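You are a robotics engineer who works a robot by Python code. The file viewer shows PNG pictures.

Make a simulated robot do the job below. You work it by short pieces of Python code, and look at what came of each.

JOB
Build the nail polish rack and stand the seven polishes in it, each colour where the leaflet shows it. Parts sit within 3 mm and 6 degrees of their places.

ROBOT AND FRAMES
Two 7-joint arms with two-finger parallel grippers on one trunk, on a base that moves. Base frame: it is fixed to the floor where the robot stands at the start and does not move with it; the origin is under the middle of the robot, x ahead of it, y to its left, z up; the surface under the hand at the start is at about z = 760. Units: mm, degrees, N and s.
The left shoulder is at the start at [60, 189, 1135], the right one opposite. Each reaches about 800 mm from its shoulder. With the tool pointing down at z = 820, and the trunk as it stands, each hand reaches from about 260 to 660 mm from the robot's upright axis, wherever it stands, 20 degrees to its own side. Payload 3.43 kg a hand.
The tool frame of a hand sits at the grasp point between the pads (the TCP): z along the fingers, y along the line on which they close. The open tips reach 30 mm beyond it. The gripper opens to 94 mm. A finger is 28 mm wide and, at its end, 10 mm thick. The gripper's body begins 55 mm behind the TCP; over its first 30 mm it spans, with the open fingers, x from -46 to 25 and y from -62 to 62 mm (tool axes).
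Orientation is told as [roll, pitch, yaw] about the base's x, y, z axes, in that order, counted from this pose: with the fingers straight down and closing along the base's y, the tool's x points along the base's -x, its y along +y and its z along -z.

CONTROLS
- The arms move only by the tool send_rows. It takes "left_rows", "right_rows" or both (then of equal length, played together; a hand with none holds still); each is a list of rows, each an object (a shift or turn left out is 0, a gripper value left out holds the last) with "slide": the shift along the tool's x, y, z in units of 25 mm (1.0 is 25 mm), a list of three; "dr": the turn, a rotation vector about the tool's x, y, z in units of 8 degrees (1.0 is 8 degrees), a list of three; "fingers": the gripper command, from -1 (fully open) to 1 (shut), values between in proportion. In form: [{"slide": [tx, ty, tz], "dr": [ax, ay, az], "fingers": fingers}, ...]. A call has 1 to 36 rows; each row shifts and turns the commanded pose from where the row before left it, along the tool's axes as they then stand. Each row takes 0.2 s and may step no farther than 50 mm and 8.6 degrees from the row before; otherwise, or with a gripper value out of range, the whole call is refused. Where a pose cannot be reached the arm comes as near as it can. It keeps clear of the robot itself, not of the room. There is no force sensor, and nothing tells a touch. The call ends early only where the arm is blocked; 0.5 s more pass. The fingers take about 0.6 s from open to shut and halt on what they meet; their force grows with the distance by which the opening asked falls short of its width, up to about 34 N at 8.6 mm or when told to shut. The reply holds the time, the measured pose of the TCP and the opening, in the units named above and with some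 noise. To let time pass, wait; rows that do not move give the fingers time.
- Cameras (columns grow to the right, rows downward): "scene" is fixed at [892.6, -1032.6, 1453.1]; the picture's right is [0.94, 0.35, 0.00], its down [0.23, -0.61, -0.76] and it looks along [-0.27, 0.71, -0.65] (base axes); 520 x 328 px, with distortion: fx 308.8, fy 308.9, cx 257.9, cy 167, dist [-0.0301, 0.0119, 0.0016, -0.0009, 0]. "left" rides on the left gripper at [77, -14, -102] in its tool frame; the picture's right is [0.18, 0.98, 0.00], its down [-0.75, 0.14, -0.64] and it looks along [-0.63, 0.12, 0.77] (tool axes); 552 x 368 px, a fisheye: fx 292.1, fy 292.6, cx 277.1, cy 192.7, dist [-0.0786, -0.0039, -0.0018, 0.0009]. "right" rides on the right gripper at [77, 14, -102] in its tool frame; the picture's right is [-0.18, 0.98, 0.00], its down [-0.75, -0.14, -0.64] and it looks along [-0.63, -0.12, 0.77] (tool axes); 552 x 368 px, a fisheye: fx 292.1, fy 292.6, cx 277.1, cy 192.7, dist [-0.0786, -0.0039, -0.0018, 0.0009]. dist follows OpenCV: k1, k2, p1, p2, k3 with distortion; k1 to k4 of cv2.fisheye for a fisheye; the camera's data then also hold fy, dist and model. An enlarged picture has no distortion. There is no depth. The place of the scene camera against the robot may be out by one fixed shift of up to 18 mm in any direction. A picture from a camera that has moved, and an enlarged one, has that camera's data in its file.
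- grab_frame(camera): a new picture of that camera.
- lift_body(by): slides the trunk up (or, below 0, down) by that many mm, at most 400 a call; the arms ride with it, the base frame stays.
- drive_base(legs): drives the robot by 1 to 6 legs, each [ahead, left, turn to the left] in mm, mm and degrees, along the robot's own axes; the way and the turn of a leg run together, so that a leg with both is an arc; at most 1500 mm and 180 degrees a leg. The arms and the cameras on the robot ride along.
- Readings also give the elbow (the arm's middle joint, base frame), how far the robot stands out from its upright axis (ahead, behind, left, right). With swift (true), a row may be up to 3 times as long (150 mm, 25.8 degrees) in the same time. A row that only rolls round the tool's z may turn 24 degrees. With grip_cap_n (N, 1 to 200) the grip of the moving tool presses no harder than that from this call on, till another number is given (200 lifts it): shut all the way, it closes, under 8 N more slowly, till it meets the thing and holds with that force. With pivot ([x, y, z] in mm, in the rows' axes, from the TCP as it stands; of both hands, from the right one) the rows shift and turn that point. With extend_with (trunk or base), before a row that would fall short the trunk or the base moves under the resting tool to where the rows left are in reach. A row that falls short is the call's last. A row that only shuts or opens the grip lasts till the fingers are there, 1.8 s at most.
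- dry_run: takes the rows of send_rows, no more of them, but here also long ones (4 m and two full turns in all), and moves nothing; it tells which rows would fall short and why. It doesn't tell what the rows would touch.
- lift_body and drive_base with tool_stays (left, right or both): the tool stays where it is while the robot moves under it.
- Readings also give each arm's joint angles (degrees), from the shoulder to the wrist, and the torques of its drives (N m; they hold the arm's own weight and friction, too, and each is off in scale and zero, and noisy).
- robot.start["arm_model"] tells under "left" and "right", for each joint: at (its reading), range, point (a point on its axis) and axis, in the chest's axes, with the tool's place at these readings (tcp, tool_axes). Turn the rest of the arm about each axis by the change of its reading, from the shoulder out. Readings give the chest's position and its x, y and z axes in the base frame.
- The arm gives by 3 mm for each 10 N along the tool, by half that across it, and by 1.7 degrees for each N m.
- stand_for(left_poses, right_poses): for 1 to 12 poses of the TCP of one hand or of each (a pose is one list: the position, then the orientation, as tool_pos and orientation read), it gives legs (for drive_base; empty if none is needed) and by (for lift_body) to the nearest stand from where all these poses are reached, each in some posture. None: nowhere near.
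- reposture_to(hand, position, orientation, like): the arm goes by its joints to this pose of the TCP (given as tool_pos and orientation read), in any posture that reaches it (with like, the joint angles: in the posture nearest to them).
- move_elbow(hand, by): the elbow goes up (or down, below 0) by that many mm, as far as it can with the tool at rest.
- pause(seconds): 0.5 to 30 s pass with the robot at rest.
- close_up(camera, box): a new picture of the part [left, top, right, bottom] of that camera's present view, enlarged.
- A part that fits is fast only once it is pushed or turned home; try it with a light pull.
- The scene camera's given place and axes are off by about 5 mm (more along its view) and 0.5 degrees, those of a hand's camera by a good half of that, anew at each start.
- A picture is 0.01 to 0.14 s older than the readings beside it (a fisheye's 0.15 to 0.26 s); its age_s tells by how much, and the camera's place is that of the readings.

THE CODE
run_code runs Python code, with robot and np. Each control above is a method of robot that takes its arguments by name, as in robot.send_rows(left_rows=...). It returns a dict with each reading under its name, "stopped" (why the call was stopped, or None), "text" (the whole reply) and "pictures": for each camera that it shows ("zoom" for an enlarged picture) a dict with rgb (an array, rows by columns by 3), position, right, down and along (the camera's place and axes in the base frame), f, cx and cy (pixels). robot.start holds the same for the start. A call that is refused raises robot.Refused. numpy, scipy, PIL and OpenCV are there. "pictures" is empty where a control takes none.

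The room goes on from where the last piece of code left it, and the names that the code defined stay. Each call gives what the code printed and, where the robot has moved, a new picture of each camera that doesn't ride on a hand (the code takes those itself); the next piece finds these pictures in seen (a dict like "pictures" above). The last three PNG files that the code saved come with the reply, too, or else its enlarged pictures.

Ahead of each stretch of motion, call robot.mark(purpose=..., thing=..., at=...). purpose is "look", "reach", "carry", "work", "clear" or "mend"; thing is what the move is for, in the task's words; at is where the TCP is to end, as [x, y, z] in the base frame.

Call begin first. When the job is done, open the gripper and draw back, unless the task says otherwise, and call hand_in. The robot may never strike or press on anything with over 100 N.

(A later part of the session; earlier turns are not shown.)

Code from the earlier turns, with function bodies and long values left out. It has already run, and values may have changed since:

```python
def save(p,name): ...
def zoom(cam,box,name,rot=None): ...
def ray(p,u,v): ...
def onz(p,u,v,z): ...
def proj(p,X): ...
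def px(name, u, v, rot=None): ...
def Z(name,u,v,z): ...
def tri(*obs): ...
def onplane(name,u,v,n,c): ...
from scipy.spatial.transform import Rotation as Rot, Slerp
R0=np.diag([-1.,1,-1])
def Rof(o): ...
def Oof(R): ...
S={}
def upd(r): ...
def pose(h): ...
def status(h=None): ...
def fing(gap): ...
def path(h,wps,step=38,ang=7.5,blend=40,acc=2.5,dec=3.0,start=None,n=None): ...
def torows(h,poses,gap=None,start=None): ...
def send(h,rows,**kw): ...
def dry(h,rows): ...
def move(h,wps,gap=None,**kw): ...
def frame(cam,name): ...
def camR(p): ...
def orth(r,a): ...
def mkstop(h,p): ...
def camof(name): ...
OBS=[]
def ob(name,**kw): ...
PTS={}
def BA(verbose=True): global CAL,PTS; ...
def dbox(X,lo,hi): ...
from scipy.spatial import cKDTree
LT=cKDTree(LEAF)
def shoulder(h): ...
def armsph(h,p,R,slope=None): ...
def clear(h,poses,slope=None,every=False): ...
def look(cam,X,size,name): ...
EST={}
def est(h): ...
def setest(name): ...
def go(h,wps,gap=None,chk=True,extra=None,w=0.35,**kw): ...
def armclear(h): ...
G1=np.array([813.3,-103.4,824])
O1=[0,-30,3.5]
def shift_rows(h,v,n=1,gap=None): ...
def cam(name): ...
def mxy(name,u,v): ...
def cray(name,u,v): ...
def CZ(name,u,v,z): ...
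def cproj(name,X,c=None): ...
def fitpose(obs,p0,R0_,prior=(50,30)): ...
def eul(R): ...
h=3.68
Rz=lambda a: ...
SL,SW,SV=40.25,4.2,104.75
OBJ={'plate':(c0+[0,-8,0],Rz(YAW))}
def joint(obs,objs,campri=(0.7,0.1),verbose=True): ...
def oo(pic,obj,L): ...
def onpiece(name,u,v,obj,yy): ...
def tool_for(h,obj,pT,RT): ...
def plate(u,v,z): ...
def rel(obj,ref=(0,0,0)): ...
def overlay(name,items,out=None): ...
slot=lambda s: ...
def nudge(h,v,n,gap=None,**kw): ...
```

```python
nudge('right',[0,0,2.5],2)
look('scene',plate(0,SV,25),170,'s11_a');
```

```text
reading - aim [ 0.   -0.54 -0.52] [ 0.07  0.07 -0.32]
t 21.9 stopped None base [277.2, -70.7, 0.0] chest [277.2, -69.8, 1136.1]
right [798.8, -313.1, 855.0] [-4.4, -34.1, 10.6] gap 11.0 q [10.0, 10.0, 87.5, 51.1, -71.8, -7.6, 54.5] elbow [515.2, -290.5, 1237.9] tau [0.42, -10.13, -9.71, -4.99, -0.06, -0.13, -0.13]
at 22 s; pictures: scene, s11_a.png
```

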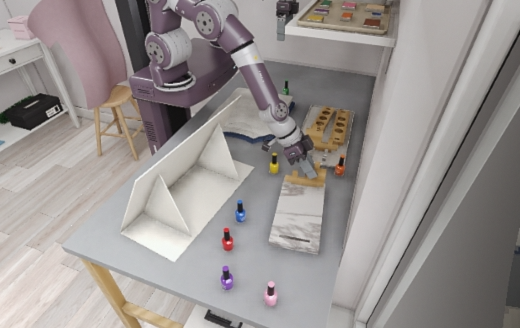

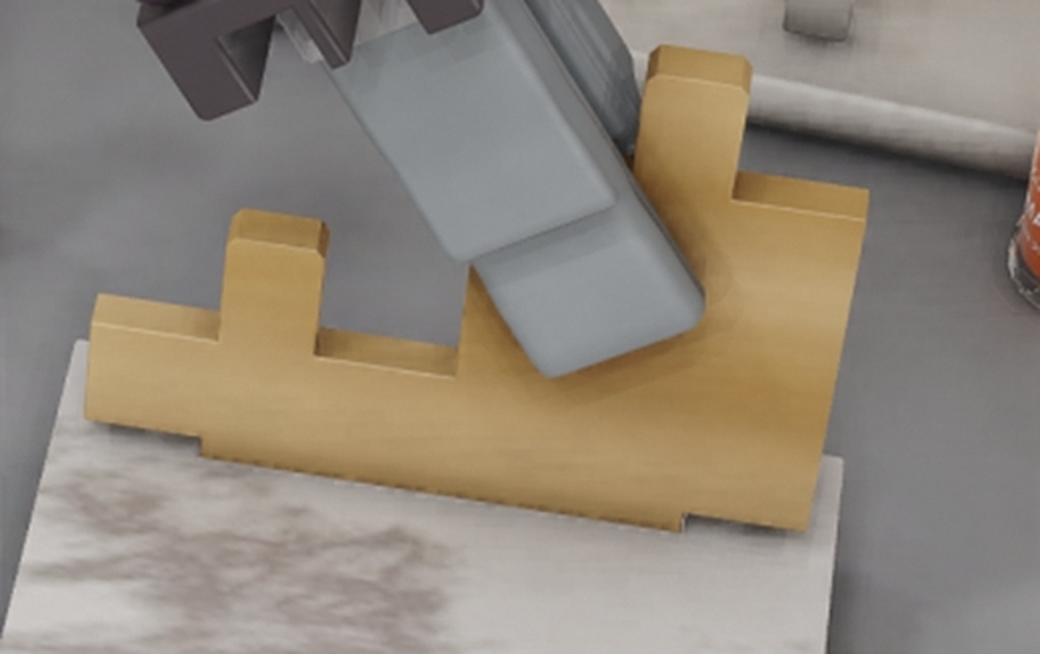

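```python
robot.mark(purpose='work',thing='first side piece (seat it)',at=[798.8,-313,850.5])
rows=shift_rows('right',[0,0,-13],4)+shift_rows('right',[0,0,6.5],2)
send('right',rows); status('right')
robot.mark(purpose='clear',thing='first side piece',at=[798.8,-313,850.5])
send('right',[{'fingers':fing(36)}]); status('right')
look('scene',plate(0,SV,25),170,'s12_a')
# ---- arm model
AM=robot.start['arm_model']
def fk(h,q,base=None,chz=None):
    m=AM[h]; Rr=np.eye(3); t=np.zeros(3); pts=[];ax=[]
    for i in range(7):
        a=np.array(m['axis'][i]); a=a/np.linalg.norm(a); c=np.array(m['point'][i]); pts.append(Rr@c+t); ax.append(Rr@a)
        Q=Rot.from_rotvec(a*np.radians(q[i]-m['at'][i])).as_matrix(); t=t+Rr@(c-Q@c); Rr=Rr@Q
    x,y,th=base if base is not None else S['robot x, y, heading']; B=Rz(th); o=np.array([x,y,chz or 1135.])
    return o+B@(Rr@np.array(m['tcp'])+t),B@Rr@np.array(m['tool_axes']).T,o+np.array(pts)@B.T,np.array(ax)@B.T
def ik(h,q,p,R,W=None,margin=5,**kw):
    q=np.array(q,float); rg=np.array(AM[h]['range']); W=np.ones(7) if W is None else np.array(W,float)
    lo=np.minimum(rg[:,0]+margin,q); hi=np.maximum(rg[:,1]-margin,q)
    for it in range(30):
        t,Rt,pts,ax=fk(h,q,**kw); e=np.r_[p-t,200*Rot.from_matrix(R@Rt.T).as_rotvec()]
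        if np.linalg.norm(e)<0.3: break
        J=np.r_[np.cross(ax,t-pts).T,200*ax.T]; w=W.copy()
        for k in range(3):
            dq=np.degrees((w[:,None]*J.T)@np.linalg.solve(J@(w[:,None]*J.T)+1*np.eye(6),e))
            bad=((q+dq>hi)&(dq>0))|((q+dq<lo)&(dq<0))
            if not (bad&(w>0.01)).any(): break
            w[bad]=1e-3
        dq*=min(1,6/np.abs(dq).max()); q=np.clip(q+dq,rg[:,0],rg[:,1])
    return q,np.linalg.norm(e)
def simq(h,q,poses,**kw):
    out=[]
    for p,R in poses: q,e=ik(h,q,p,R,**kw); out.append((q,e))
    return out
print(fk('right',S['right_joint angles'])[0],S['right_tool_pos'])
st=(np.array([570.7,-360.6,1087.6]),Rof([0,0,0]))
ps=path('right',[([630,-270,1062],[0,-14,1]),([695,-160,965],[0,-29,3]),([752,-104,905],[0,-35,4])],blend=60,start=st)
print(simq('right',[23.4,-7.2,12.3,126.2,0,48.7,-23.4],ps)[-1],'real [-26.2, -3.7, 86.9, 62.3, -81.9, 12.7, 100.5]')
ps=path('right',[(G1,O1)],start=ps[-1]); print(simq('right',[-26.2,-3.7,86.9,62.3,-81.9,12.7,100.5],ps)[-1],'real [-21.5, 29.6, 69.0, 50.1, -76.9, 9.2, 92.1]')
ps=path('left',[([280,270,1084],[0,0,0])],start=(np.array([413.8,13,1083.6]),Rof([0,0,0]))); print(simq('left',[-26.4,23.3,-2.3,104.0,0.0,55.0,26.4],ps,base=(0,0,0))[-1],'real [20.7, -5.5, 3.5, 135.7, 0.2, 46.3, -20.8]')
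print('wall foot',CZ('r3_sides',100,478,763.5),CZ('r3_sides',1000,333,763.5),CZ('r6_a',900,337,763.5))
look('scene',[720,-290,1180],520,'s12_shelf'); frame('left','left12');
```

```text
t 23.4 stopped None base [277.2, -70.7, 0.0] chest [275.2, -69.0, 1134.6]
right [799.0, -313.5, 851.0] [-4.5, -34.2, 10.9] gap 11.0 q [10.0, 10.9, 86.7, 51.5, -67.7, -7.8, 50.4] elbow [516.5, -293.8, 1235.7] tau [0.46, -7.7, -6.58, -2.83, -0.05, 0.0, -0.07]
t 24.1 stopped None base [277.2, -70.7, 0.0] chest [275.6, -69.3, 1134.7]
right [798.6, -313.2, 847.2] [-4.5, -34.2, 10.9] gap 36.3 q [10.0, 11.1, 87.3, 50.7, -67.6, -7.8, 50.2] elbow [515.9, -288.9, 1232.8] tau [0.03, -10.76, -9.08, -4.75, 0.09, -0.42, -0.02]
[ 798.3 -314.2  851.3] [798.6, -313.2, 847.2]
(array([-26.1,  -2.5,  85.4,  63.7, -87.9,  12.4, 106.4]), np.float64(0.08825778606739015)) real [-26.2, -3.7, 86.9, 62.3, -81.9, 12.7, 100.5]
(array([-21.7,  31.4,  66.1,  51.9, -77.6,   9.1,  93.4]), np.float64(0.08190975503789256)) real [-21.5, 29.6, 69.0, 50.1, -76.9, 9.2, 92.1]
(array([ 19.9,  -3.9,   1.8, 136.6,  -0.1,  45.6, -19.9]), np.float64(0.07336268344243681)) real [20.7, -5.5, 3.5, 135.7, 0.2, 46.3, -20.8]
wall foot [933.1  89.2 763.5] [ 948.2 -277.7  763.5] [ 937.6 -452.1  763.5]
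at 24 s; pictures: scene, s12_a.png, s12_shelf.png, left12.png
```

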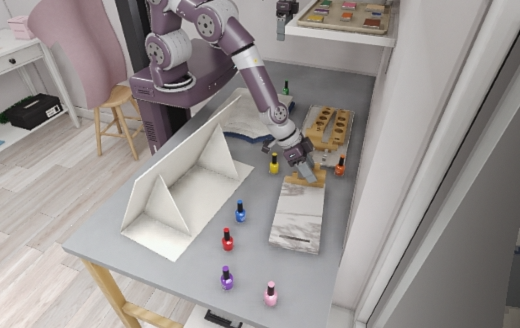

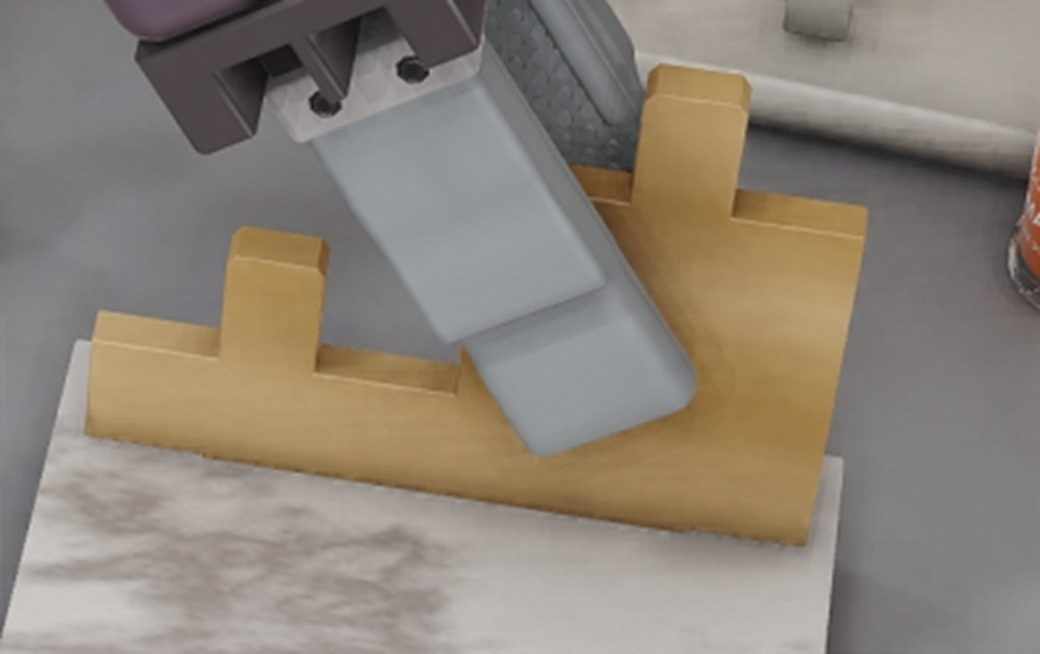

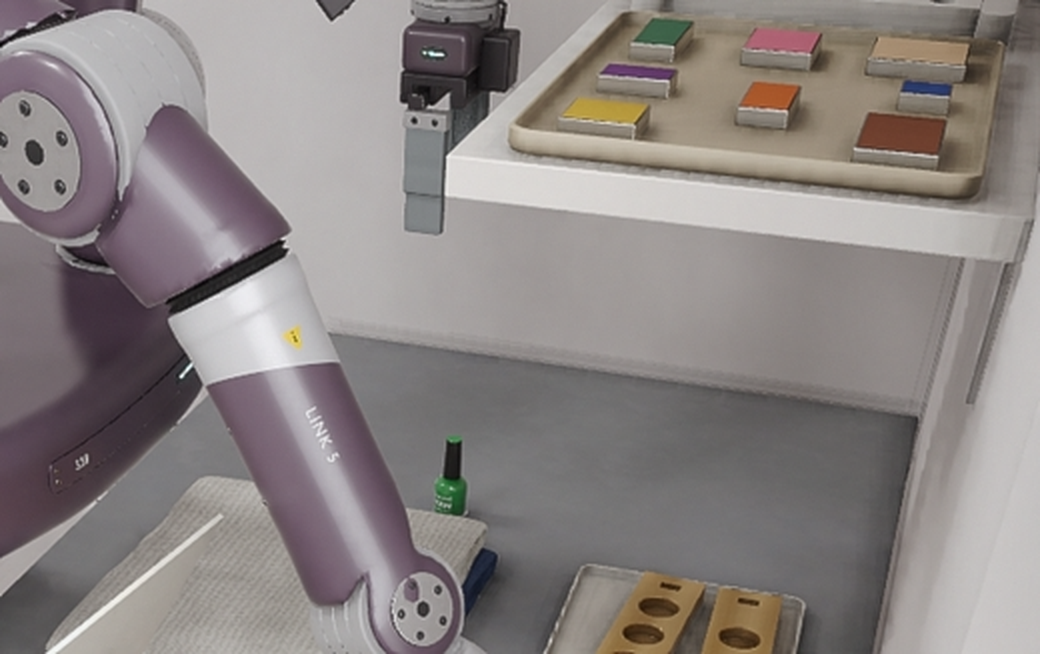

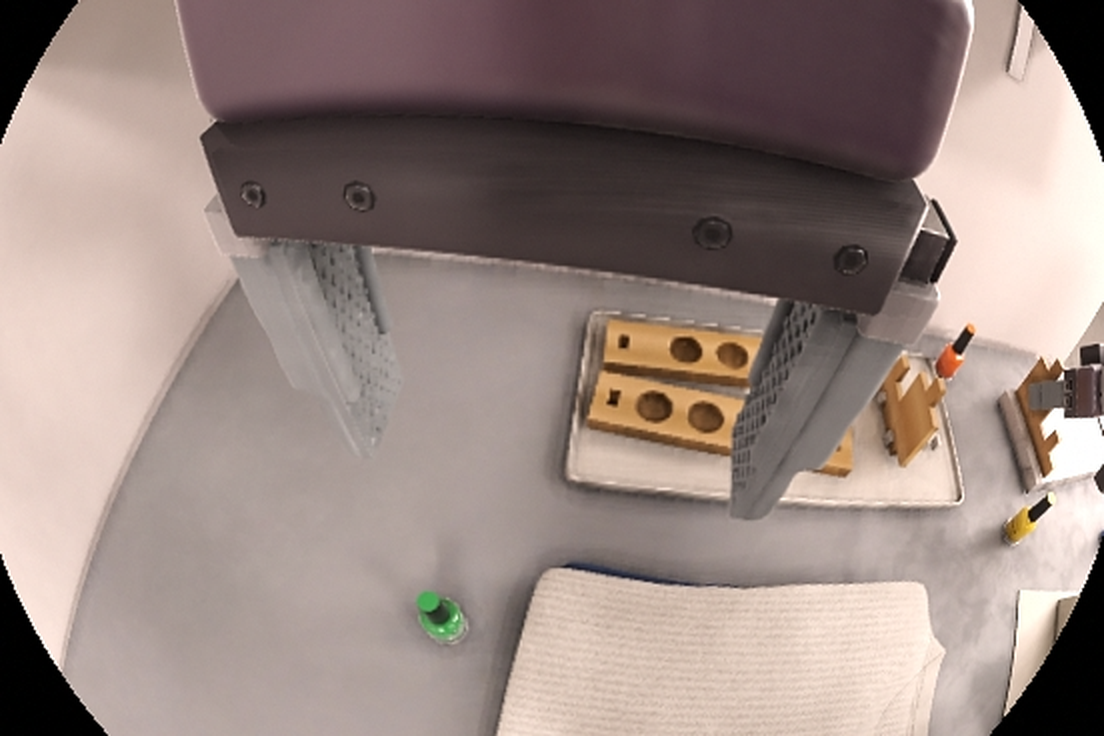

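```python
def cplane(name,u,v,n,c):
    o,d=cray(name,u,v); n=np.array(n,float); return o+d*(c-o@n)/(d@n)
for xw in [935,942,950]:
    a=cplane('s12_shelf',1033,219,[1,0,0],xw); print(xw,a,cplane('s12_shelf',447,153,[0,1,0],a[1]),cplane('s12_shelf',445,195,[0,1,0],a[1]))
for q in [(10,20),(10,72),(150,74)]: print(q,cplane('r_floor',*q,[1,0,0],690))
print('table back edge',CZ('r2_base',900,175,763.5),CZ('r2_base',300,250,763.5))
# second side piece now
zt=PTS['b_hiR'][2]
o=[('s5_tray',(60,h,67.4),(296,321)),('s5_tray',(60,-h,67.4),(299,310)),('s5_tray',(0,h,67.4),(452,347)),('s5_tray',(0,h,21.4),(436,447)),('s5_tray',(-60,h,21.4),(592,476)),('s5_tray',(-60,h,0),(584,521)),('s5_tray',(-39.8,h,0),(531,514))]
O=joint([(n,'b',m,q) for n,m,q in o],{'b':(np.array([798,-95,PTS['b_botR'][2]]),Rz(183),[20,20,.2,.3,.05,3])}); OBJ.update(O)
```

```text
935 [ 935.  -386.6 1264.8] [ 720.4 -386.6 1265.4] [ 720.6 -386.6 1249.8]
942 [ 942.  -263.7 1229.4] [ 685.7 -263.7 1230. ] [ 685.8 -263.7 1211.5]
950 [ 950.  -123.2 1188.9] [ 646.  -123.2 1189.7] [ 646.1 -123.2 1167.6]
(10, 20) [ 690.   117.6 1220.6]
(10, 72) [ 690.   149.4 1196.6]
(150, 74) [ 690.    56.  1195.8]
table back edge [ 936.1 -568.5  763.5] [ 937.  -359.7  763.5]
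rms px 1.08 []
b [796.74 -94.66 778.84] [   0.02   -0.   -177.53] sd [0.31 0.66 0.2  0.3  0.05 0.65]
at 24 s; pictures: none, as the robot has not moved
```

```python
def ctri(*obs):
    A=np.zeros((3,3));b=np.zeros(3);rs=[]
    for name,u,v in obs:
        o,d=cray(name,u,v); M=np.eye(3)-np.outer(d,d); A+=M;b+=M@o; rs.append((o,M))
    X=np.linalg.solve(A,b); return X,[round(float(np.linalg.norm(M@(X-o))),1) for o,M in rs]
zoom('left',[10,300,80,368],'l12_br'); zoom('scene',[370,20,420,90],'s12_br'); look('left',[790,-60,800],260,'l12_b');
```

```text
at 24 s; pictures: l12_br.png, s12_br.png, l12_b.png
```

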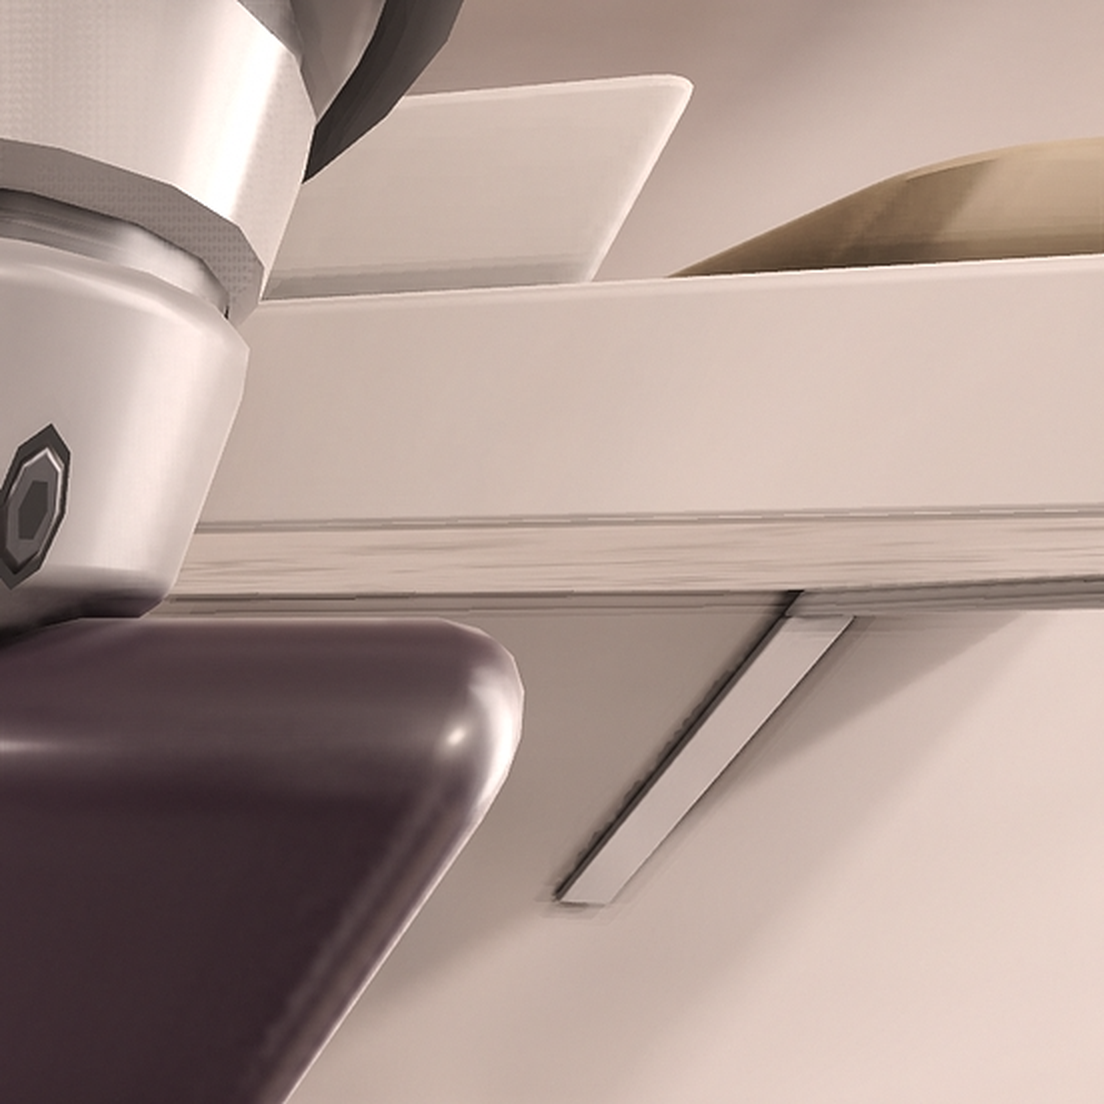

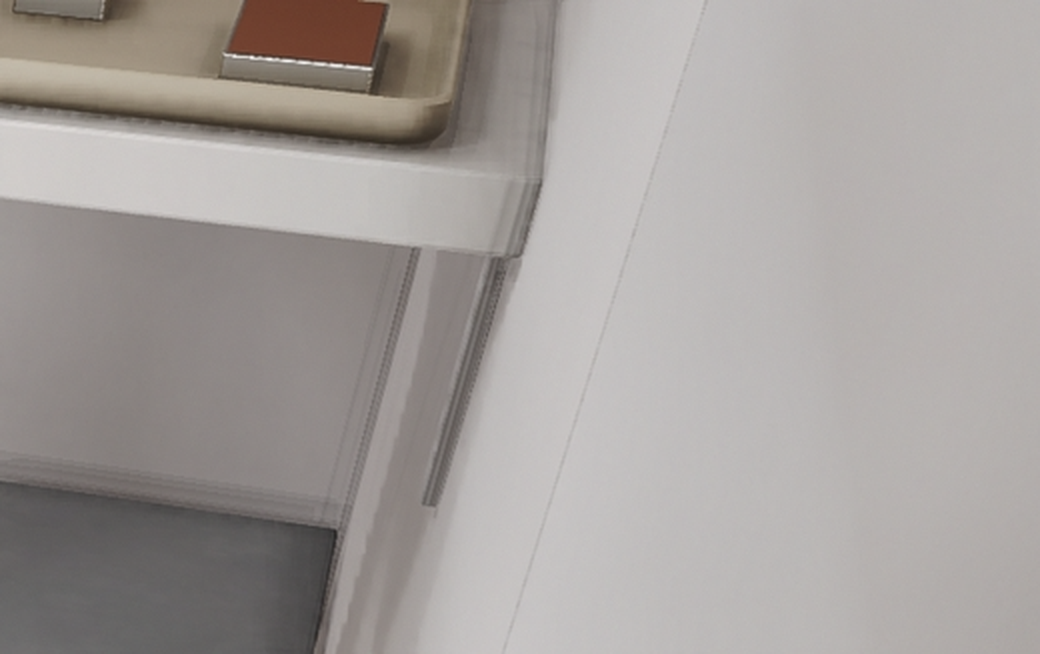

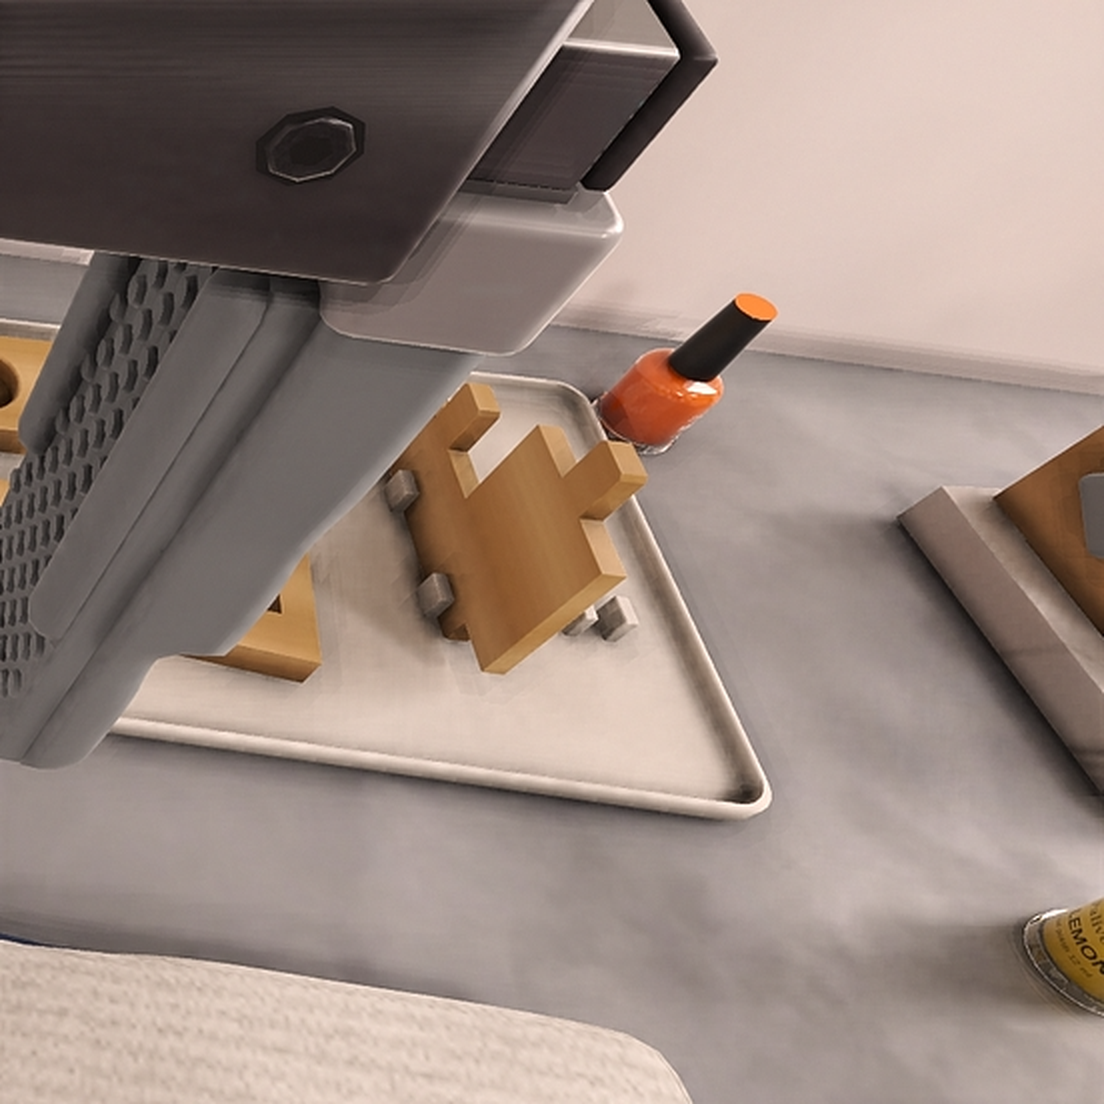

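```python
print('bracket foot',ctri(('l12_br',606,905),('s12_br',424,504)))
for x in [665,672,680]:
    print(x,'left: top',cplane('l12_br',800,268,[1,0,0],x),'bottom',cplane('l12_br',800,518,[1,0,0],x),'scene: top',cplane('s12_shelf',447,153,[1,0,0],x),'bottom',cplane('s12_shelf',445,195,[1,0,0],x))
ob('l12_b',orange=(755,307),b2a=(606,575),b2b=(627,577),b2c=(481,672),b2d=(581,519),b2e=(537,426))
for k in ['b2a','b2b']: pass
OBS[:]=[o for o in OBS if not o[1].startswith('b2')]
obs=[(n,'b',m,q) for n,m,q in o]+oo('l12_b','b',[((60,-h,67.4),(606,575)),((60,h,67.4),(627,577)),((60,-h,0),(481,672)),((38.8,-h,67.4),(581,519)),((0,-h,67.4),(537,426)),((0,-h,21.4),(466,499))])
BA(verbose=True)
O=joint(obs,{'b':OBJ['b']+([20,20,.2,.3,.05,3],)},campri=(1.2,.15)); OBJ.update(O)
```

```text
bracket foot (array([ 941.4, -167.4, 1109.9]), [0.2, 0.2])
665 left: top [ 665.    81.2 1217.4] bottom [ 665.    61.1 1199. ] scene: top [ 665.  -190.6 1209. ] bottom [ 665.  -189.9 1188.5]
672 left: top [ 672.    77.1 1218.5] bottom [ 672.    56.3 1199.4] scene: top [ 672.  -215.3 1216.1] bottom [ 672.  -214.7 1196.2]
680 left: top [ 680.    72.5 1219.8] bottom [ 680.    50.9 1199.9] scene: top [ 680.  -243.6 1224.3] bottom [ 680. -243. 1205.]
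errors scene/right/left
 [[ 6.77 14.14 -5.8   0.14  0.06 -0.08]
 [-5.01 -1.19  4.17  0.02  0.22 -0.  ]
 [ 1.52  1.41 -2.4  -0.13 -0.06 -0.02]] 
sd
 [[2.45 2.04 2.34 0.1  0.13 0.1 ]
 [0.4  0.31 0.94 0.11 0.1  0.09]
 [1.41 1.63 1.57 0.15 0.15 0.14]] finger [-0.37  1.04 -0.16]
rms 0.39 [('s_tray', 'sh3BL', array([0.3, 2.1]))]
rms px 1.26 []
b [796.94 -94.66 778.81] [  -0.08    0.   -177.87] sd [0.31 0.63 0.2  0.28 0.05 0.48]
at 24 s; pictures: none, as the robot has not moved
```

```python
t,Rt,pts,ax=fk('right',S['right_joint angles']); print(pts, S['right_elbow'])
w=pts[5]; f=ax[4]   # forearm axis, wrist toward elbow
def linedist(name,u,v):
    o,d=cray(name,u,v); n=np.cross(d,f); n/=np.linalg.norm(n); s=np.linalg.lstsq(np.stack([d,-f],1),w-o,rcond=None)[0]; return round((o-w)@n,1),round(s[1])
for q in [(408,530),(380,440),(340,362),(297,258),(290,232),(240,165),(205,100),(180,30),(312,600),(260,490),(205,385),(170,315),(145,303),(100,255)]: print(q,linedist('s12_shelf',*q))
```

```text
[[ 336.2 -258.8 1035.6]
 [ 336.1 -258.8 1135.6]
 [ 366.1 -263.9 1291.4]
 [ 515.8 -290.4 1234.1]
 [ 588.8 -303.2 1177.7]
 [ 682.  -319.7 1020. ]
 [ 721.7 -317.8  962.4]] [515.9, -288.9, 1232.8]
(408, 530) (np.float64(-27.4), -31)
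(380, 440) (np.float64(-33.6), -78)
(340, 362) (np.float64(-31.7), -121)
(297, 258) (np.float64(-33.8), -173)
(290, 232) (np.float64(-36.0), -185)
(240, 165) (np.float64(-27.8), -222)
(205, 100) (np.float64(-25.7), -253)
(180, 30) (np.float64(-28.8), -284)
(312, 600) (np.float64(32.6), -21)
(260, 490) (np.float64(31.5), -83)
(205, 385) (np.float64(32.9), -141)
(170, 315) (np.float64(33.0), -177)
(145, 303) (np.float64(41.3), -188)
(100, 255) (np.float64(50.2), -216)
at 24 s; pictures: none, as the robot has not moved
```

```python
Ry=lambda a:Rot.from_euler('y',a,degrees=True).as_matrix(); Rx=lambda a:Rot.from_euler('x',a,degrees=True).as_matrix()
def TR(tilt,psi,head=0): return Rz(head)@Ry(-tilt)@Rz(psi-head)@R0
def boxpts(lo,hi,st=5):
    g=[np.linspace(a,b,max(2,int((b-a)/st)+1)) for a,b in zip(lo,hi)]; return np.stack(np.meshgrid(*g),-1).reshape(-1,3)
SIDEPTS=np.vstack([boxpts((-40,-h,-14),(40,h,0)),boxpts((-60,-h,0),(60,h,21.4)),boxpts((0,-h,21),(60,h,67.4)),boxpts((-39,-h,21),(-23,h,45)),boxpts((23,-h,67),(39,h,91))])
SHELFPTS=boxpts((-26,-122,-15),(26,122,0))
def cyl(r,z0,z1): return np.array([[rr*np.cos(a),rr*np.sin(a),z] for z in np.linspace(z0,z1,max(2,int((z1-z0)/4))) for a in np.linspace(0,2*np.pi,16,endpoint=False) for rr in (r,r/2)])
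BOTPTS=np.vstack([cyl(16.5,0,40),cyl(8.5,40,73)])
MODEL={'a':SIDEPTS,'b':SIDEPTS,'sh4':SHELFPTS,'sh3':SHELFPTS,'plate':boxpts((-65,-125,-4),(65,125,0))}
ZT=763.5
for k in ['yellow','orange','blue','red']: OBJ[k]=(np.r_[PTS[k][:2],ZT],np.eye(3))
for k,q in [('purple',('s_pol',392,408)),('pink',('s_pol',630,490)),('green',('s_top',308,442))]: OBJ[k]=(np.r_[CZ(*q,PTS['red'][2])[:2],ZT],np.eye(3)); print(k,OBJ[k][0])
for k in ['yellow','orange','blue','red','purple','pink','green']: MODEL[k]=BOTPTS
OBJ['a']=(plate(0,SV,0),OBJ['plate'][1])
OBJ['sh4']=(np.array([764,81,780.5]),Rz(-3.8)); OBJ['sh3']=(np.array([840,81,780.5]),Rz(2.2))
MODEL['clothes']=boxpts((330,-130,800),(640,250,805),10); OBJ['clothes']=(np.zeros(3),np.eye(3))
def handsph(h,gap):
    g=gap/2; sp=[((x,s*(g+5),z),7) for x in(-8,0,8) for s in(-1,1) for z in(24,14)]+[((x,s*(g+8),z),10) for x in(-6,6) for s in(-1,1) for z in(2,-10,-22,-34,-46)]
    sp+=[((x,y,-66),12) for x in(-14,0,14) for y in(-45,-30,-15,0,15,30,45)]+[((x,y,-92),24) for x in(0,) for y in(-30,0,30)]+[((-32,y,z),17) for y in(0,) for z in(-72,-90,-105)]
    sp+=[((83,14 if h=='right' else -14,-110),21),((55,10 if h=='right' else -10,-128),12),((0,0,-135),42),((0,0,-170),40),((0,0,-205),42)]
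    return np.array([c for c,r in sp],float),np.array([r for c,r in sp],float)
def check(h,poses,gap=30,held=None,q0=None,skip=(),every=False,base=None,start=None):
    q0=S[h+'_joint angles'] if q0 is None else q0; qs=simq(h,q0,poses,base=base); C,rad=handsph(h,gap)
    trees={k:cKDTree(OBJ[k][0]+MODEL[k]@OBJ[k][1].T) for k in MODEL if k!=held and k not in skip}; trees['leaflet']=LT
    if held: p0,R0_=start or est(h); H=(OBJ[held][0]+MODEL[held]@OBJ[held][1].T-p0)@R0_
    worst={}
    for i,((p,R),(q,e)) in enumerate(zip(poses,qs)):
        t,Rt,pts,ax=fk(h,q,base=base); w=p-205*R[:,2]; d=w-pts[5]
        A=np.vstack([p+C@R.T,[w+s*ax[4] for s in range(20,290,20)],[pts[3]+d],[pts[2]+(pts[3]-pts[2])*s for s in(0,.33,.66)],[pts[1]+(pts[2]-pts[1])*s for s in(.33,.66)]]); rr=np.r_[rad,[35]*14,58,[58]*5]
        c={'wallshelf':(dbox(A,[674,-224,1199],[945,650,1250])-rr).min(),'wall':(943-A[:,0]-rr).min()}
        for k,T in trees.items(): c[k]=(T.query(A)[0]-rr).min()
        if held:
            B=p+H@R.T; c['held-table']=B[:,2].min()-ZT
            for k,T in trees.items(): c['held-'+k]=T.query(B)[0].min()
        for k,v in c.items():
            if v<worst.get(k,(1e9,))[0]: worst[k]=(round(v),i)
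        if every: print(i,p,'q',q.round(0),'err',round(e,1),'slope',round(sum(q[1:4])-90),{k:round(v) for k,v in c.items() if v<30})
    print('rows',len(poses),'max err',round(max(e for q,e in qs),1),'end q',qs[-1][0].round(0),'slope',round(sum(qs[-1][0][1:4])-90),'| near:',{k:v for k,v in worst.items() if v[0]<45})
    return qs[-1][0]
EST['right']=(np.array([798.7,-313.2,847.5]),Rof([-4.5,-34.2,10.9]))
pb,Rb=OBJ['b']; yb=eul(Rb)[2]%360; G2=pb+Rb@[35,0,43]; ub=-Rb[:,0]; print(G2,yb)
p,R=est('right')
wps=[(p-70*R[:,2],R),([715,-230,905],TR(22,75)),([690,-135,880],TR(10,150)),(G2-62*ub+[0,0,12],TR(3,yb)),(G2,TR(0,yb))]
ps=path('right',wps,start=est('right'),ang=8.3,blend=[25,50,40,20]); check('right',ps,gap=36,every=True);
```

```text
purple [ 701.5 -692.4  763.5]
pink [ 807.7 -692.   763.5]
green [552.7 279.3 763.5]
[762.  -96.  821.8] 182.12968083449567
0 [ 794.5 -313.4  853.6] q [ 10.  10.  88.  52. -68.  -8.  50.] err 0.0 slope 59 {'a': -14, 'plate': -33}
1 [ 782.1 -314.1  871.8] q [ 11.   4.  88.  58. -69.  -8.  51.] err 0.0 slope 59 {'a': -10, 'plate': -19}
2 [ 760.  -309.6  899.9] q [ 10.  -6.  88.  68. -69.  -8.  51.] err 0.0 slope 59 {'a': -11, 'plate': 9}
3 [ 753.9 -303.2  903.7] q [ 10.  -6.  84.  72. -74.  -8.  49.] err 0.0 slope 60 {'a': -16, 'plate': 14}
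4 [ 748.7 -295.   905.1] q [  8.  -6.  82.  75. -78.  -7.  46.] err 0.0 slope 61 {'a': -21, 'plate': 17}
5 [ 743.4 -284.9  905.1] q [  7.  -5.  79.  77. -82.  -6.  44.] err 0.0 slope 61 {'a': -23, 'plate': 18}
6 [ 738.1 -274.6  905.1] q [  5.  -4.  77.  80. -86.  -5.  41.] err 0.0 slope 62 {'a': -14, 'plate': 18}
7 [ 732.9 -264.3  905. ] q [  3.  -3.  73.  83. -90.  -4.  39.] err 0.0 slope 63 {'a': 0, 'plate': 21}
8 [ 727.9 -253.9  904.5] q [  0.  -1.  70.  86. -93.  -2.  36.] err 0.0 slope 65 {'a': 17, 'plate': 28}
9 [ 723.3 -243.3  903.6] q [ -2.   2.  65.  89. -96.  -0.  34.] err 0.0 slope 66 {}
10 [ 718.9 -232.6  902.4] q [ -5.   5.  60.  93. -99.   1.  31.] err 0.0 slope 68 {}
11 [ 715.  -222.6  901. ] q [  -6.    7.   56.   96. -102.    2.   28.] err 0.0 slope 69 {}
12 [ 711.6 -212.9  899.3] q [  -8.   10.   52.   98. -105.    2.   24.] err 0.0 slope 70 {}
13 [ 708.4 -203.1  897.4] q [  -9.   13.   48.  101. -108.    1.   21.] err 0.0 slope 72 {}
14 [ 705.4 -193.2  895.2] q [ -11.   17.   42.  104. -111.    1.   17.] err 0.0 slope 73 {}
15 [ 702.7 -183.2  892.7] q [ -12.   22.   35.  108. -113.    1.   13.] err 0.0 slope 74 {}
16 [ 700.  -173.1  890. ] q [ -14.   28.   26.  112. -115.    2.    9.] err 0.1 slope 76 {}
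17 [ 697.7 -163.5  887.2] q [ -16.   36.   13.  119. -116.    2.    4.] err 0.0 slope 78 {'b': 25}
18 [ 695.8 -154.8  884. ] q [ -17.   49.  -11.  131. -106.    2.  -13.] err 0.0 slope 79 {'b': 18}
19 [ 694.6 -147.   880.6] q [-19.  51. -12. 130. -65.   3. -61.] err 0.3 slope 78 {'b': 5}
20 [ 693.6 -138.1  875.7] q [-20.  52. -12. 128. -43.   5. -89.] err 0.1 slope 78 {'b': -8}
21 [ 693.6 -125.1  865.9] q [ -22.   54.  -12.  125.  -24.    6. -114.] err 0.0 slope 77 {'b': -22}
22 [ 695.4 -115.1  855. ] q [ -23.   57.  -13.  122.  -14.    8. -131.] err 0.0 slope 76 {'b': -31, 'sh4': 17}
23 [ 698.4 -106.5  844. ] q [ -24.   59.  -13.  119.   -8.   11. -144.] err 0.0 slope 75 {'b': -27, 'sh4': 4}
24 [708.4 -99.4 833.8] q [ -24.   63.  -14.  114.   -4.   15. -155.] err 0.0 slope 73 {'wallshelf': 29, 'b': -18, 'sh4': -11, 'sh3': 16}
25 [737.9 -96.9 826.5] q [ -22.   67.  -15.  105.   -1.   22. -159.] err 0.2 slope 67 {'wallshelf': 11, 'b': -10, 'sh4': 14, 'sh3': -20}
26 [755.9 -96.2 823. ] q [ -21.   70.  -16.  100.   -0.   26. -161.] err 0.0 slope 64 {'wallshelf': 2, 'b': -4, 'sh4': 30, 'sh3': -23}
27 [762.  -96.  821.8] q [ -21.   71.  -17.   98.    0.   28. -161.] err 0.1 slope 62 {'wallshelf': 0, 'wall': 25, 'b': 1, 'sh4': 29, 'sh3': -19}
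rows 28 max err 0.3 end q [ -21.   71.  -17.   98.    0.   28. -161.] slope 62 | near: {'wallshelf': (0, 27), 'wall': (25, 27), 'a': (-23, 5), 'b': (-31, 22), 'sh4': (-11, 24), 'sh3': (-23, 26), 'plate': (-33, 0), 'yellow': (33, 10), 'clothes': (32, 18)}
at 24 s; pictures: none, as the robot has not moved
```

```python
def check(h,poses,gap=30,held=None,q0=None,skip=(),every=False,base=None,start=None,quiet=False):
    q0=S[h+'_joint angles'] if q0 is None else q0; qs=simq(h,q0,poses,base=base); C,rad=handsph(h,gap)
    trees={k:cKDTree(OBJ[k][0]+MODEL[k]@OBJ[k][1].T) for k in MODEL if k!=held and k not in skip}; trees['leaflet']=LT
    if held: p0,R0_=start or est(h); H=(OBJ[held][0]+MODEL[held]@OBJ[held][1].T-p0)@R0_
    worst={}
    for i,((p,R),(q,e)) in enumerate(zip(poses,qs)):
        t,Rt,pts,ax=fk(h,q,base=base); w=p-205*R[:,2]; d=w-pts[5]; f=pts[4]-pts[5]; f/=np.linalg.norm(f)
        A=np.vstack([p+C@R.T,[w+s*f for s in range(20,290,20)],[pts[3]+d],[pts[2]+(pts[3]-pts[2])*s for s in(0,.33,.66)],[pts[1]+(pts[2]-pts[1])*s for s in(.33,.66)]]); rr=np.r_[rad,[35]*14,58,[58]*5]
        c={'wallshelf':(dbox(A,[674,-224,1199],[945,650,1250])-rr).min(),'wall':(943-A[:,0]-rr).min()}
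        for k,T in trees.items(): c[k]=(T.query(A)[0]-rr).min()
        if held:
            B=p+H@R.T; c['held-table']=B[:,2].min()-ZT
            for k,T in trees.items(): c['held-'+k]=T.query(B)[0].min()
        for k,v in c.items():
            if v<worst.get(k,(1e9,))[0]: worst[k]=(round(v),i)
        if every: print(i,p,'q',q.round(0),'err',round(e,1),'slope',round(sum(q[1:4])-90),{k:round(v) for k,v in c.items() if v<30})
    global WORST; WORST=worst
    if not quiet: print('rows',len(poses),'max err',round(max(e for q,e in qs),1),'end q',qs[-1][0].round(0),'slope',round(sum(qs[-1][0][1:4])-90),'| near:',{k:v for k,v in worst.items() if v[0]<45})
    return qs[-1][0]
def flatten(h,q,p,R,base=None,s=None):
    q=np.array(q,float); rg=np.array(AM[h]['range'])
    for i in range(400):
        t,Rt,pts,ax=fk(h,q,base=base); J=np.r_[np.cross(ax,t-pts).T,200*ax.T]; n=np.linalg.svd(J)[2][-1]; n*=-np.sign(n[1:4].sum())
        q2,e=ik(h,q+n*1.0,p,R,base=base,margin=0)
        if (q2>rg[:,1]-3).any() or (q2<rg[:,0]+3).any() or sum(q2[1:4])>=sum(q[1:4]) or (s and sum(q[1:4])-90<=s): break
        q=q2
    return q
p,R=est('right')
for nm,mid,pre in [('A',[([700,-225,925],TR(30,50)),([665,-140,890],TR(28,130))],(G2-85*ub+[0,0,25],TR(22,yb))),
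               ('B',[([700,-225,925],TR(34,50)),([680,-130,890],TR(34,130))],(G2-60*ub+[0,0,10],TR(30,yb))),
               ('C',[([690,-225,925],TR(25,50)),([660,-140,890],TR(12,130))],(G2-100*ub+[0,0,25],TR(0,yb)))]:
    ps=path('right',[(p-80*R[:,2],R)]+mid+[pre],start=est('right'),ang=8.3,blend=[25,50,40,20]); print(nm); q=check('right',ps,gap=36)
    ps2=path('right',[(G2-40*ub,TR(0,yb) if nm=='C' else TR(14,yb)),(G2,TR(0,yb))],start=pre); check('right',ps2,gap=36,q0=q)
    qf=flatten('right',q,*pre); print('  flat',qf.round(0),sum(qf[1:4])-90); check('right',ps2,gap=36,q0=qf)
```

```text
A
rows 26 max err 29.6 end q [ -31.   58.  -12.  134.   29.  -22. -172.] slope 90 | near: {'wallshelf': (39, 25), 'a': (11, 0), 'b': (34, 21), 'plate': (37, 0), 'clothes': (34, 22), 'leaflet': (26, 8)}
rows 6 max err 46.1 end q [ -21.   73.  -19.   99.    0.   28. -161.] slope 62 | near: {'wallshelf': (-35, 5), 'b': (6, 4), 'sh4': (29, 5), 'clothes': (39, 0)}
  flat [ -31.   58.  -12.  134.   29.  -22. -172.] 90.05322983581749
rows 6 max err 46.1 end q [ -21.   73.  -19.   99.    0.   28. -161.] slope 62 | near: {'wallshelf': (-35, 5), 'b': (6, 4), 'sh4': (29, 5), 'clothes': (39, 0)}
B
rows 26 max err 23.5 end q [ -31.   63.  -11.  132.   28.  -33. -172.] slope 93 | near: {'wallshelf': (29, 25), 'a': (11, 0), 'b': (11, 21), 'sh4': (43, 25), 'plate': (37, 0), 'leaflet': (27, 8)}
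rows 7 max err 50.8 end q [ -21.   72.  -19.   99.    0.   28. -161.] slope 62 | near: {'wallshelf': (-35, 6), 'b': (6, 5), 'sh4': (29, 6)}
  flat [ -31.   63.  -11.  132.   28.  -33. -172.] 92.95996468662074
rows 7 max err 50.8 end q [ -21.   72.  -19.   99.    0.   28. -161.] slope 62 | near: {'wallshelf': (-35, 6), 'b': (6, 5), 'sh4': (29, 6)}
C
rows 26 max err 0.3 end q [ -26.   58.  -13.  123.    0.   12. -156.] slope 78 | near: {'wallshelf': (5, 25), 'a': (11, 0), 'plate': (37, 0), 'clothes': (15, 25), 'leaflet': (20, 7)}
rows 6 max err 0.1 end q [ -21.   72.  -18.   98.    0.   28. -161.] slope 62 | near: {'wallshelf': (-35, 5), 'b': (6, 4), 'sh4': (29, 5), 'clothes': (18, 0)}
  flat [ -26.   62.  -22.  127.    0.   13. -156.] 77.40111359264321
rows 6 max err 0.1 end q [ -21.   74.  -22.  100.    0.   28. -161.] slope 62 | near: {'wallshelf': (-35, 5), 'b': (6, 4), 'sh4': (29, 5), 'clothes': (18, 0)}
at 24 s; pictures: none, as the robot has not moved
```

```python
def jpath(h,qa,qb,n=24):
    return [fk(h,qa+(qb-qa)*t)[:2] for t in np.linspace(0,1,n)],[qa+(qb-qa)*t for t in np.linspace(0,1,n)]
def checkq(h,qa,qb,**kw):
    global simq
    ps,qs=jpath(h,np.array(qa),np.array(qb)); old=simq
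    simq=lambda *a,**k:[(q,0.) for q in qs]
    try: check(h,ps,**kw)
    finally: simq=old
p,R=est('right'); ret=(p-85*R[:,2],R)
qr=check('right',path('right',[ret],start=est('right')),gap=36)
for back,up,tilt in [(57,12,0),(60,14,12),(62,16,18)]:
    pre=(G2-back*ub+[0,0,up],TR(tilt,yb))
    q,e=ik('right',[-23,25,80,35,0,35,-158],*pre,margin=0); qf=flatten('right',q,*pre); print('\npre',pre[0],'tilt',tilt,qf.round(0),sum(qf[1:4])-90,e)
    checkq('right',qr,qf,gap=36,every=(tilt==12))
    check('right',path('right',[(G2,TR(0,yb))],start=pre,step=15),gap=36,q0=qf)
```

```text
rows 5 max err 0.3 end q [ 12.  -9.  84.  75. -71.  -9.  52.] slope 59 | near: {'a': (11, 0), 'plate': (37, 0)}

pre [705.  -98.1 833.8] tilt 0 [ -24.   17.   92.   26.    0.   45. -159.] 44.54362645647069 0.0035692663586855524
rows 24 max err 0.0 end q [ -24.   17.   92.   26.    0.   45. -159.] slope 45 | near: {'wallshelf': (31, 13), 'a': (4, 8), 'b': (-5, 21), 'sh4': (43, 23)}
rows 7 max err 0.2 end q [ -21.   35.   76.   19.    0.   50. -161.] slope 40 | near: {'wallshelf': (34, 6), 'b': (6, 6), 'sh4': (29, 6)}

pre [702.  -98.3 835.8] tilt 12 [ -26.    8.   92.   44.  -12.   26. -146.] 53.373907132973955 0.00840828975680623
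0 [ 750.6 -315.6  917.5] q [ 12.  -9.  84.  75. -71.  -9.  52.] err 0.0 slope 59 {}
1 [ 754.7 -309.7  915.1] q [ 10.  -8.  84.  73. -69.  -7.  44.] err 0.0 slope 59 {}
2 [ 758.3 -303.3  912.4] q [  9.  -8.  84.  72. -66.  -6.  35.] err 0.0 slope 59 {}
3 [ 761.4 -296.6  909.6] q [  7.  -7.  85.  71. -64.  -4.  26.] err 0.0 slope 59 {'a': 26}
4 [ 764.  -289.5  906.7] q [  5.  -6.  85.  69. -61.  -3.  18.] err 0.0 slope 58 {'a': 22}
5 [ 766.  -282.   903.7] q [  4.  -5.  85.  68. -58.  -1.   9.] err 0.0 slope 58 {'a': 20}
6 [ 767.5 -274.2  900.4] q [  2.  -5.  86.  67. -56.   0.   1.] err 0.0 slope 58 {'a': 19}
7 [ 768.4 -266.   897.1] q [  0.  -4.  86.  65. -53.   2.  -8.] err 0.0 slope 58 {'a': 23}
8 [ 768.7 -257.5  893.7] q [ -1.  -3.  86.  64. -51.   3. -17.] err 0.0 slope 57 {}
9 [ 768.5 -248.6  890.1] q [ -3.  -3.  87.  63. -48.   5. -25.] err 0.0 slope 57 {}
10 [ 767.6 -239.5  886.4] q [ -5.  -2.  87.  61. -45.   6. -34.] err 0.0 slope 57 {}
11 [ 766.2 -230.   882.6] q [ -6.  -1.  88.  60. -43.   8. -42.] err 0.0 slope 56 {}
12 [ 764.2 -220.2  878.8] q [ -8.  -0.  88.  59. -40.  10. -51.] err 0.0 slope 56 {}
13 [ 761.6 -210.2  874.8] q [-10.   0.  88.  57. -38.  11. -60.] err 0.0 slope 56 {}
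14 [ 758.4 -199.8  870.9] q [-11.   1.  89.  56. -35.  13. -68.] err 0.0 slope 56 {}
15 [ 754.6 -189.3  866.9] q [-13.   2.  89.  55. -33.  14. -77.] err 0.0 slope 55 {}
16 [ 750.2 -178.5  862.8] q [-15.   3.  89.  53. -30.  16. -85.] err 0.0 slope 55 {}
17 [ 745.1 -167.5  858.8] q [-16.   3.  90.  52. -27.  17. -94.] err 0.0 slope 55 {}
18 [ 739.5 -156.3  854.8] q [ -18.    4.   90.   51.  -25.   19. -103.] err 0.0 slope 55 {'b': 23}
19 [ 733.2 -144.9  850.8] q [ -20.    5.   91.   49.  -22.   20. -111.] err 0.0 slope 54 {'b': 9}
20 [ 726.3 -133.4  846.9] q [ -21.    5.   91.   48.  -20.   22. -120.] err 0.0 slope 54 {'b': -1}
21 [ 718.8 -121.8  843.1] q [ -23.    6.   91.   47.  -17.   23. -128.] err 0.0 slope 54 {'b': -4}
22 [ 710.7 -110.1  839.4] q [ -25.    7.   92.   45.  -14.   25. -137.] err 0.0 slope 54 {'b': 5}
23 [702.  -98.3 835.8] q [ -26.    8.   92.   44.  -12.   26. -146.] err 0.0 slope 53 {'b': 22}
rows 24 max err 0.0 end q [ -26.    8.   92.   44.  -12.   26. -146.] slope 53 | near: {'wallshelf': (44, 12), 'a': (19, 6), 'b': (-4, 21)}
rows 7 max err 0.3 end q [ -21.   36.   69.   29.    0.   46. -161.] slope 44 | near: {'wallshelf': (22, 6), 'b': (6, 6), 'sh4': (29, 6)}

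pre [700.  -98.3 837.8] tilt 18 [ -28.    4.   93.   50.  -26.   19. -130.] 56.825665498050114 0.10115910729400866
rows 24 max err 0.0 end q [ -28.    4.   93.   50.  -26.   19. -130.] slope 57 | near: {'a': (25, 4), 'b': (-3, 21)}
rows 7 max err 0.1 end q [ -21.   37.   63.   37.    0.   43. -161.] slope 47 | near: {'wallshelf': (12, 6), 'b': (6, 6), 'sh4': (29, 6)}
at 24 s; pictures: none, as the robot has not moved
```

```python
p,R=est('right')
for rv_ in [[-55,2,72],[-70,5,70]]:
  ret=(p+rv_,R); qr=check('right',path('right',[(p-45*R[:,2],R),ret],start=est('right')),gap=36)
  for back,up,tilt in [(72,25,0),(80,30,0),(72,30,6),(80,35,4)]:
    pre=(G2-back*ub+[0,0,up],TR(tilt,yb))
    q,e=ik('right',[-23,25,80,35,0,35,-158],*pre,margin=0); qf=flatten('right',q,*pre); qf=flatten('right',ik('right',qf+[0,3,-8,5,0,0,0],*pre,margin=0)[0],*pre,s=sum(qf[1:4])-90+2.5); print('\npre',pre[0],'tilt',tilt,qf.round(0))
    checkq('right',qr,qf,gap=36)
    check('right',path('right',[(G2-40*ub+[0,0,3],TR(0,yb)),(G2,TR(0,yb))],start=pre,step=15),gap=36,q0=qf)
```

```text
rows 6 max err 0.1 end q [ 11. -12.  85.  76. -71.  -9.  52.] slope 59 | near: {'a': (11, 0), 'plate': (35, 0)}

pre [690.  -98.7 846.8] tilt 0 [ -24.   12.   87.   40.    0.   41. -158.]
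rows 24 max err 0.0 end q [ -24.   12.   87.   40.    0.   41. -158.] slope 49 | near: {'wallshelf': (33, 15), 'a': (19, 7), 'b': (7, 21), 'clothes': (38, 23)}
rows 8 max err 0.2 end q [ -21.   36.   71.   26.    0.   47. -161.] slope 43 | near: {'wallshelf': (26, 7), 'b': (6, 7), 'sh4': (29, 7), 'clothes': (40, 0)}

pre [682.  -99.  851.8] tilt 0 [ -25.    9.   87.   43.    0.   40. -157.]
rows 24 max err 0.0 end q [ -25.    9.   87.   43.    0.   40. -157.] slope 50 | near: {'wallshelf': (35, 15), 'a': (23, 7), 'b': (15, 21), 'clothes': (33, 23)}
rows 9 max err 0.3 end q [ -21.   36.   70.   27.    0.   47. -161.] slope 43 | near: {'wallshelf': (24, 8), 'b': (6, 8), 'sh4': (29, 8), 'clothes': (35, 0)}

pre [690.  -98.7 851.8] tilt 6 [ -26.    7.   86.   49.   -5.   32. -153.]
rows 24 max err 0.0 end q [ -26.    7.   86.   49.   -5.   32. -153.] slope 52 | near: {'wallshelf': (39, 14), 'a': (27, 6), 'b': (6, 21), 'clothes': (42, 23)}
rows 9 max err 0.3 end q [ -21.   36.   68.   31.    0.   45. -161.] slope 45 | near: {'wallshelf': (20, 8), 'b': (6, 8), 'sh4': (29, 8), 'clothes': (43, 0)}

pre [682.  -99.  856.8] tilt 4 [ -26.    6.   87.   49.   -3.   35. -154.]
rows 24 max err 0.0 end q [ -26.    6.   87.   49.   -3.   35. -154.] slope 52 | near: {'wallshelf': (38, 12), 'a': (28, 6), 'b': (14, 21), 'clothes': (37, 23)}
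rows 9 max err 0.3 end q [ -21.   36.   68.   30.    0.   45. -161.] slope 45 | near: {'wallshelf': (20, 8), 'b': (6, 8), 'sh4': (29, 8), 'clothes': (38, 0)}
rows 6 max err 0.3 end q [ 11. -13.  84.  81. -54. -10.  35.] slope 62 | near: {'a': (11, 0), 'plate': (35, 0), 'leaflet': (43, 5)}

pre [690.  -98.7 846.8] tilt 0 [ -24.   12.   87.   40.    0.   41. -158.]
rows 24 max err 0.0 end q [ -24.   12.   87.   40.    0.   41. -158.] slope 49 | near: {'wallshelf': (34, 15), 'a': (31, 7), 'b': (9, 21), 'clothes': (38, 23), 'leaflet': (43, 0)}
rows 8 max err 0.2 end q [ -21.   36.   71.   26.    0.   47. -161.] slope 43 | near: {'wallshelf': (26, 7), 'b': (6, 7), 'sh4': (29, 7), 'clothes': (40, 0)}

pre [682.  -99.  851.8] tilt 0 [ -25.    9.   87.   43.    0.   40. -157.]
rows 24 max err 0.0 end q [ -25.    9.   87.   43.    0.   40. -157.] slope 50 | near: {'wallshelf': (37, 17), 'a': (34, 7), 'b': (15, 20), 'clothes': (33, 23), 'leaflet': (43, 0)}
rows 9 max err 0.3 end q [ -21.   36.   70.   27.    0.   47. -161.] slope 43 | near: {'wallshelf': (24, 8), 'b': (6, 8), 'sh4': (29, 8), 'clothes': (35, 0)}

pre [690.  -98.7 851.8] tilt 6 [ -26.    7.   86.   49.   -5.   32. -153.]
rows 24 max err 0.0 end q [ -26.    7.   86.   49.   -5.   32. -153.] slope 52 | near: {'wallshelf': (41, 14), 'a': (37, 6), 'b': (8, 21), 'clothes': (42, 23), 'leaflet': (43, 0)}
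rows 9 max err 0.3 end q [ -21.   36.   68.   31.    0.   45. -161.] slope 45 | near: {'wallshelf': (20, 8), 'b': (6, 8), 'sh4': (29, 8), 'clothes': (43, 0)}

pre [682.  -99.  856.8] tilt 4 [ -26.    6.   87.   49.   -3.   35. -154.]
rows 24 max err 0.0 end q [ -26.    6.   87.   49.   -3.   35. -154.] slope 52 | near: {'wallshelf': (41, 15), 'a': (38, 6), 'b': (15, 20), 'clothes': (37, 23), 'leaflet': (43, 0)}
rows 9 max err 0.3 end q [ -21.   36.   68.   30.    0.   45. -161.] slope 45 | near: {'wallshelf': (20, 8), 'b': (6, 8), 'sh4': (29, 8), 'clothes': (38, 0)}
at 24 s; pictures: none, as the robot has not moved
```

```python
p,R=est('right'); ret=(p+[-70,5,70],R)
robot.mark(purpose='clear',thing='first side piece',at=ret[0].tolist())
go('right',[(p-45*R[:,2],R),ret],step=30)
pre=(G2-84*ub+[0,0,34],TR(0,yb))
q,e=ik('right',[-25,8,87,44,0,40,-157],*pre,margin=0); print(q)
checkq('right',S['right_joint angles'],q,gap=36)
assert min(v[0] for v in WORST.values())>12
robot.mark(purpose='reach',thing='second side piece',at=pre[0].tolist())
r=upd(robot.reposture_to(hand='right',position=pre[0].tolist(),orientation=[0,0,float(yb-360)],like=q.tolist())); status('right'); EST['right']=pre
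look('right',OBJ['b'][0]+[-45,0,60],130,'r13_b'); frame('right','right13'); look('scene',[760,-95,830],260,'s13_b');
```

```text
reading - aim [-0.5  0.7  1.2] [ 0.  -0.  -0.1] rows 7
t 26.0 stopped None base [277.2, -70.7, 0.0] chest [276.0, -71.0, 1134.1]
right [728.2, -307.5, 918.7] [-4.5, -34.2, 10.8] gap 36.3 q [11.4, -13.8, 83.9, 81.9, -54.9, -9.7, 36.2] elbow [455.9, -281.8, 1311.2] tau [-0.24, -7.4, -9.42, -4.19, 0.12, -0.5, -0.07]
forearm slope 62.0
[ -25.     7.5   87.5   44.7    0.1   40.3 -157.2]
rows 24 max err 0.0 end q [ -25.    8.   87.   45.    0.   40. -157.] slope 50 | near: {'wallshelf': (37, 14), 'a': (37, 7), 'b': (19, 20), 'clothes': (33, 23), 'leaflet': (42, 0)}
t 29.2 stopped None base [277.2, -70.7, 0.0] chest [276.6, -69.1, 1133.1]
right [679.3, -99.4, 855.7] [0.2, -0.1, -177.9] gap 36.3 q [-24.9, 8.7, 83.4, 49.2, -0.2, 38.9, -156.9] elbow [499.6, -183.5, 1249.9] tau [0.61, -9.87, -9.62, -4.43, 0.03, -0.01, -0.07]
at 29 s; pictures: scene, r13_b.png, right13.png, s13_b.png
```

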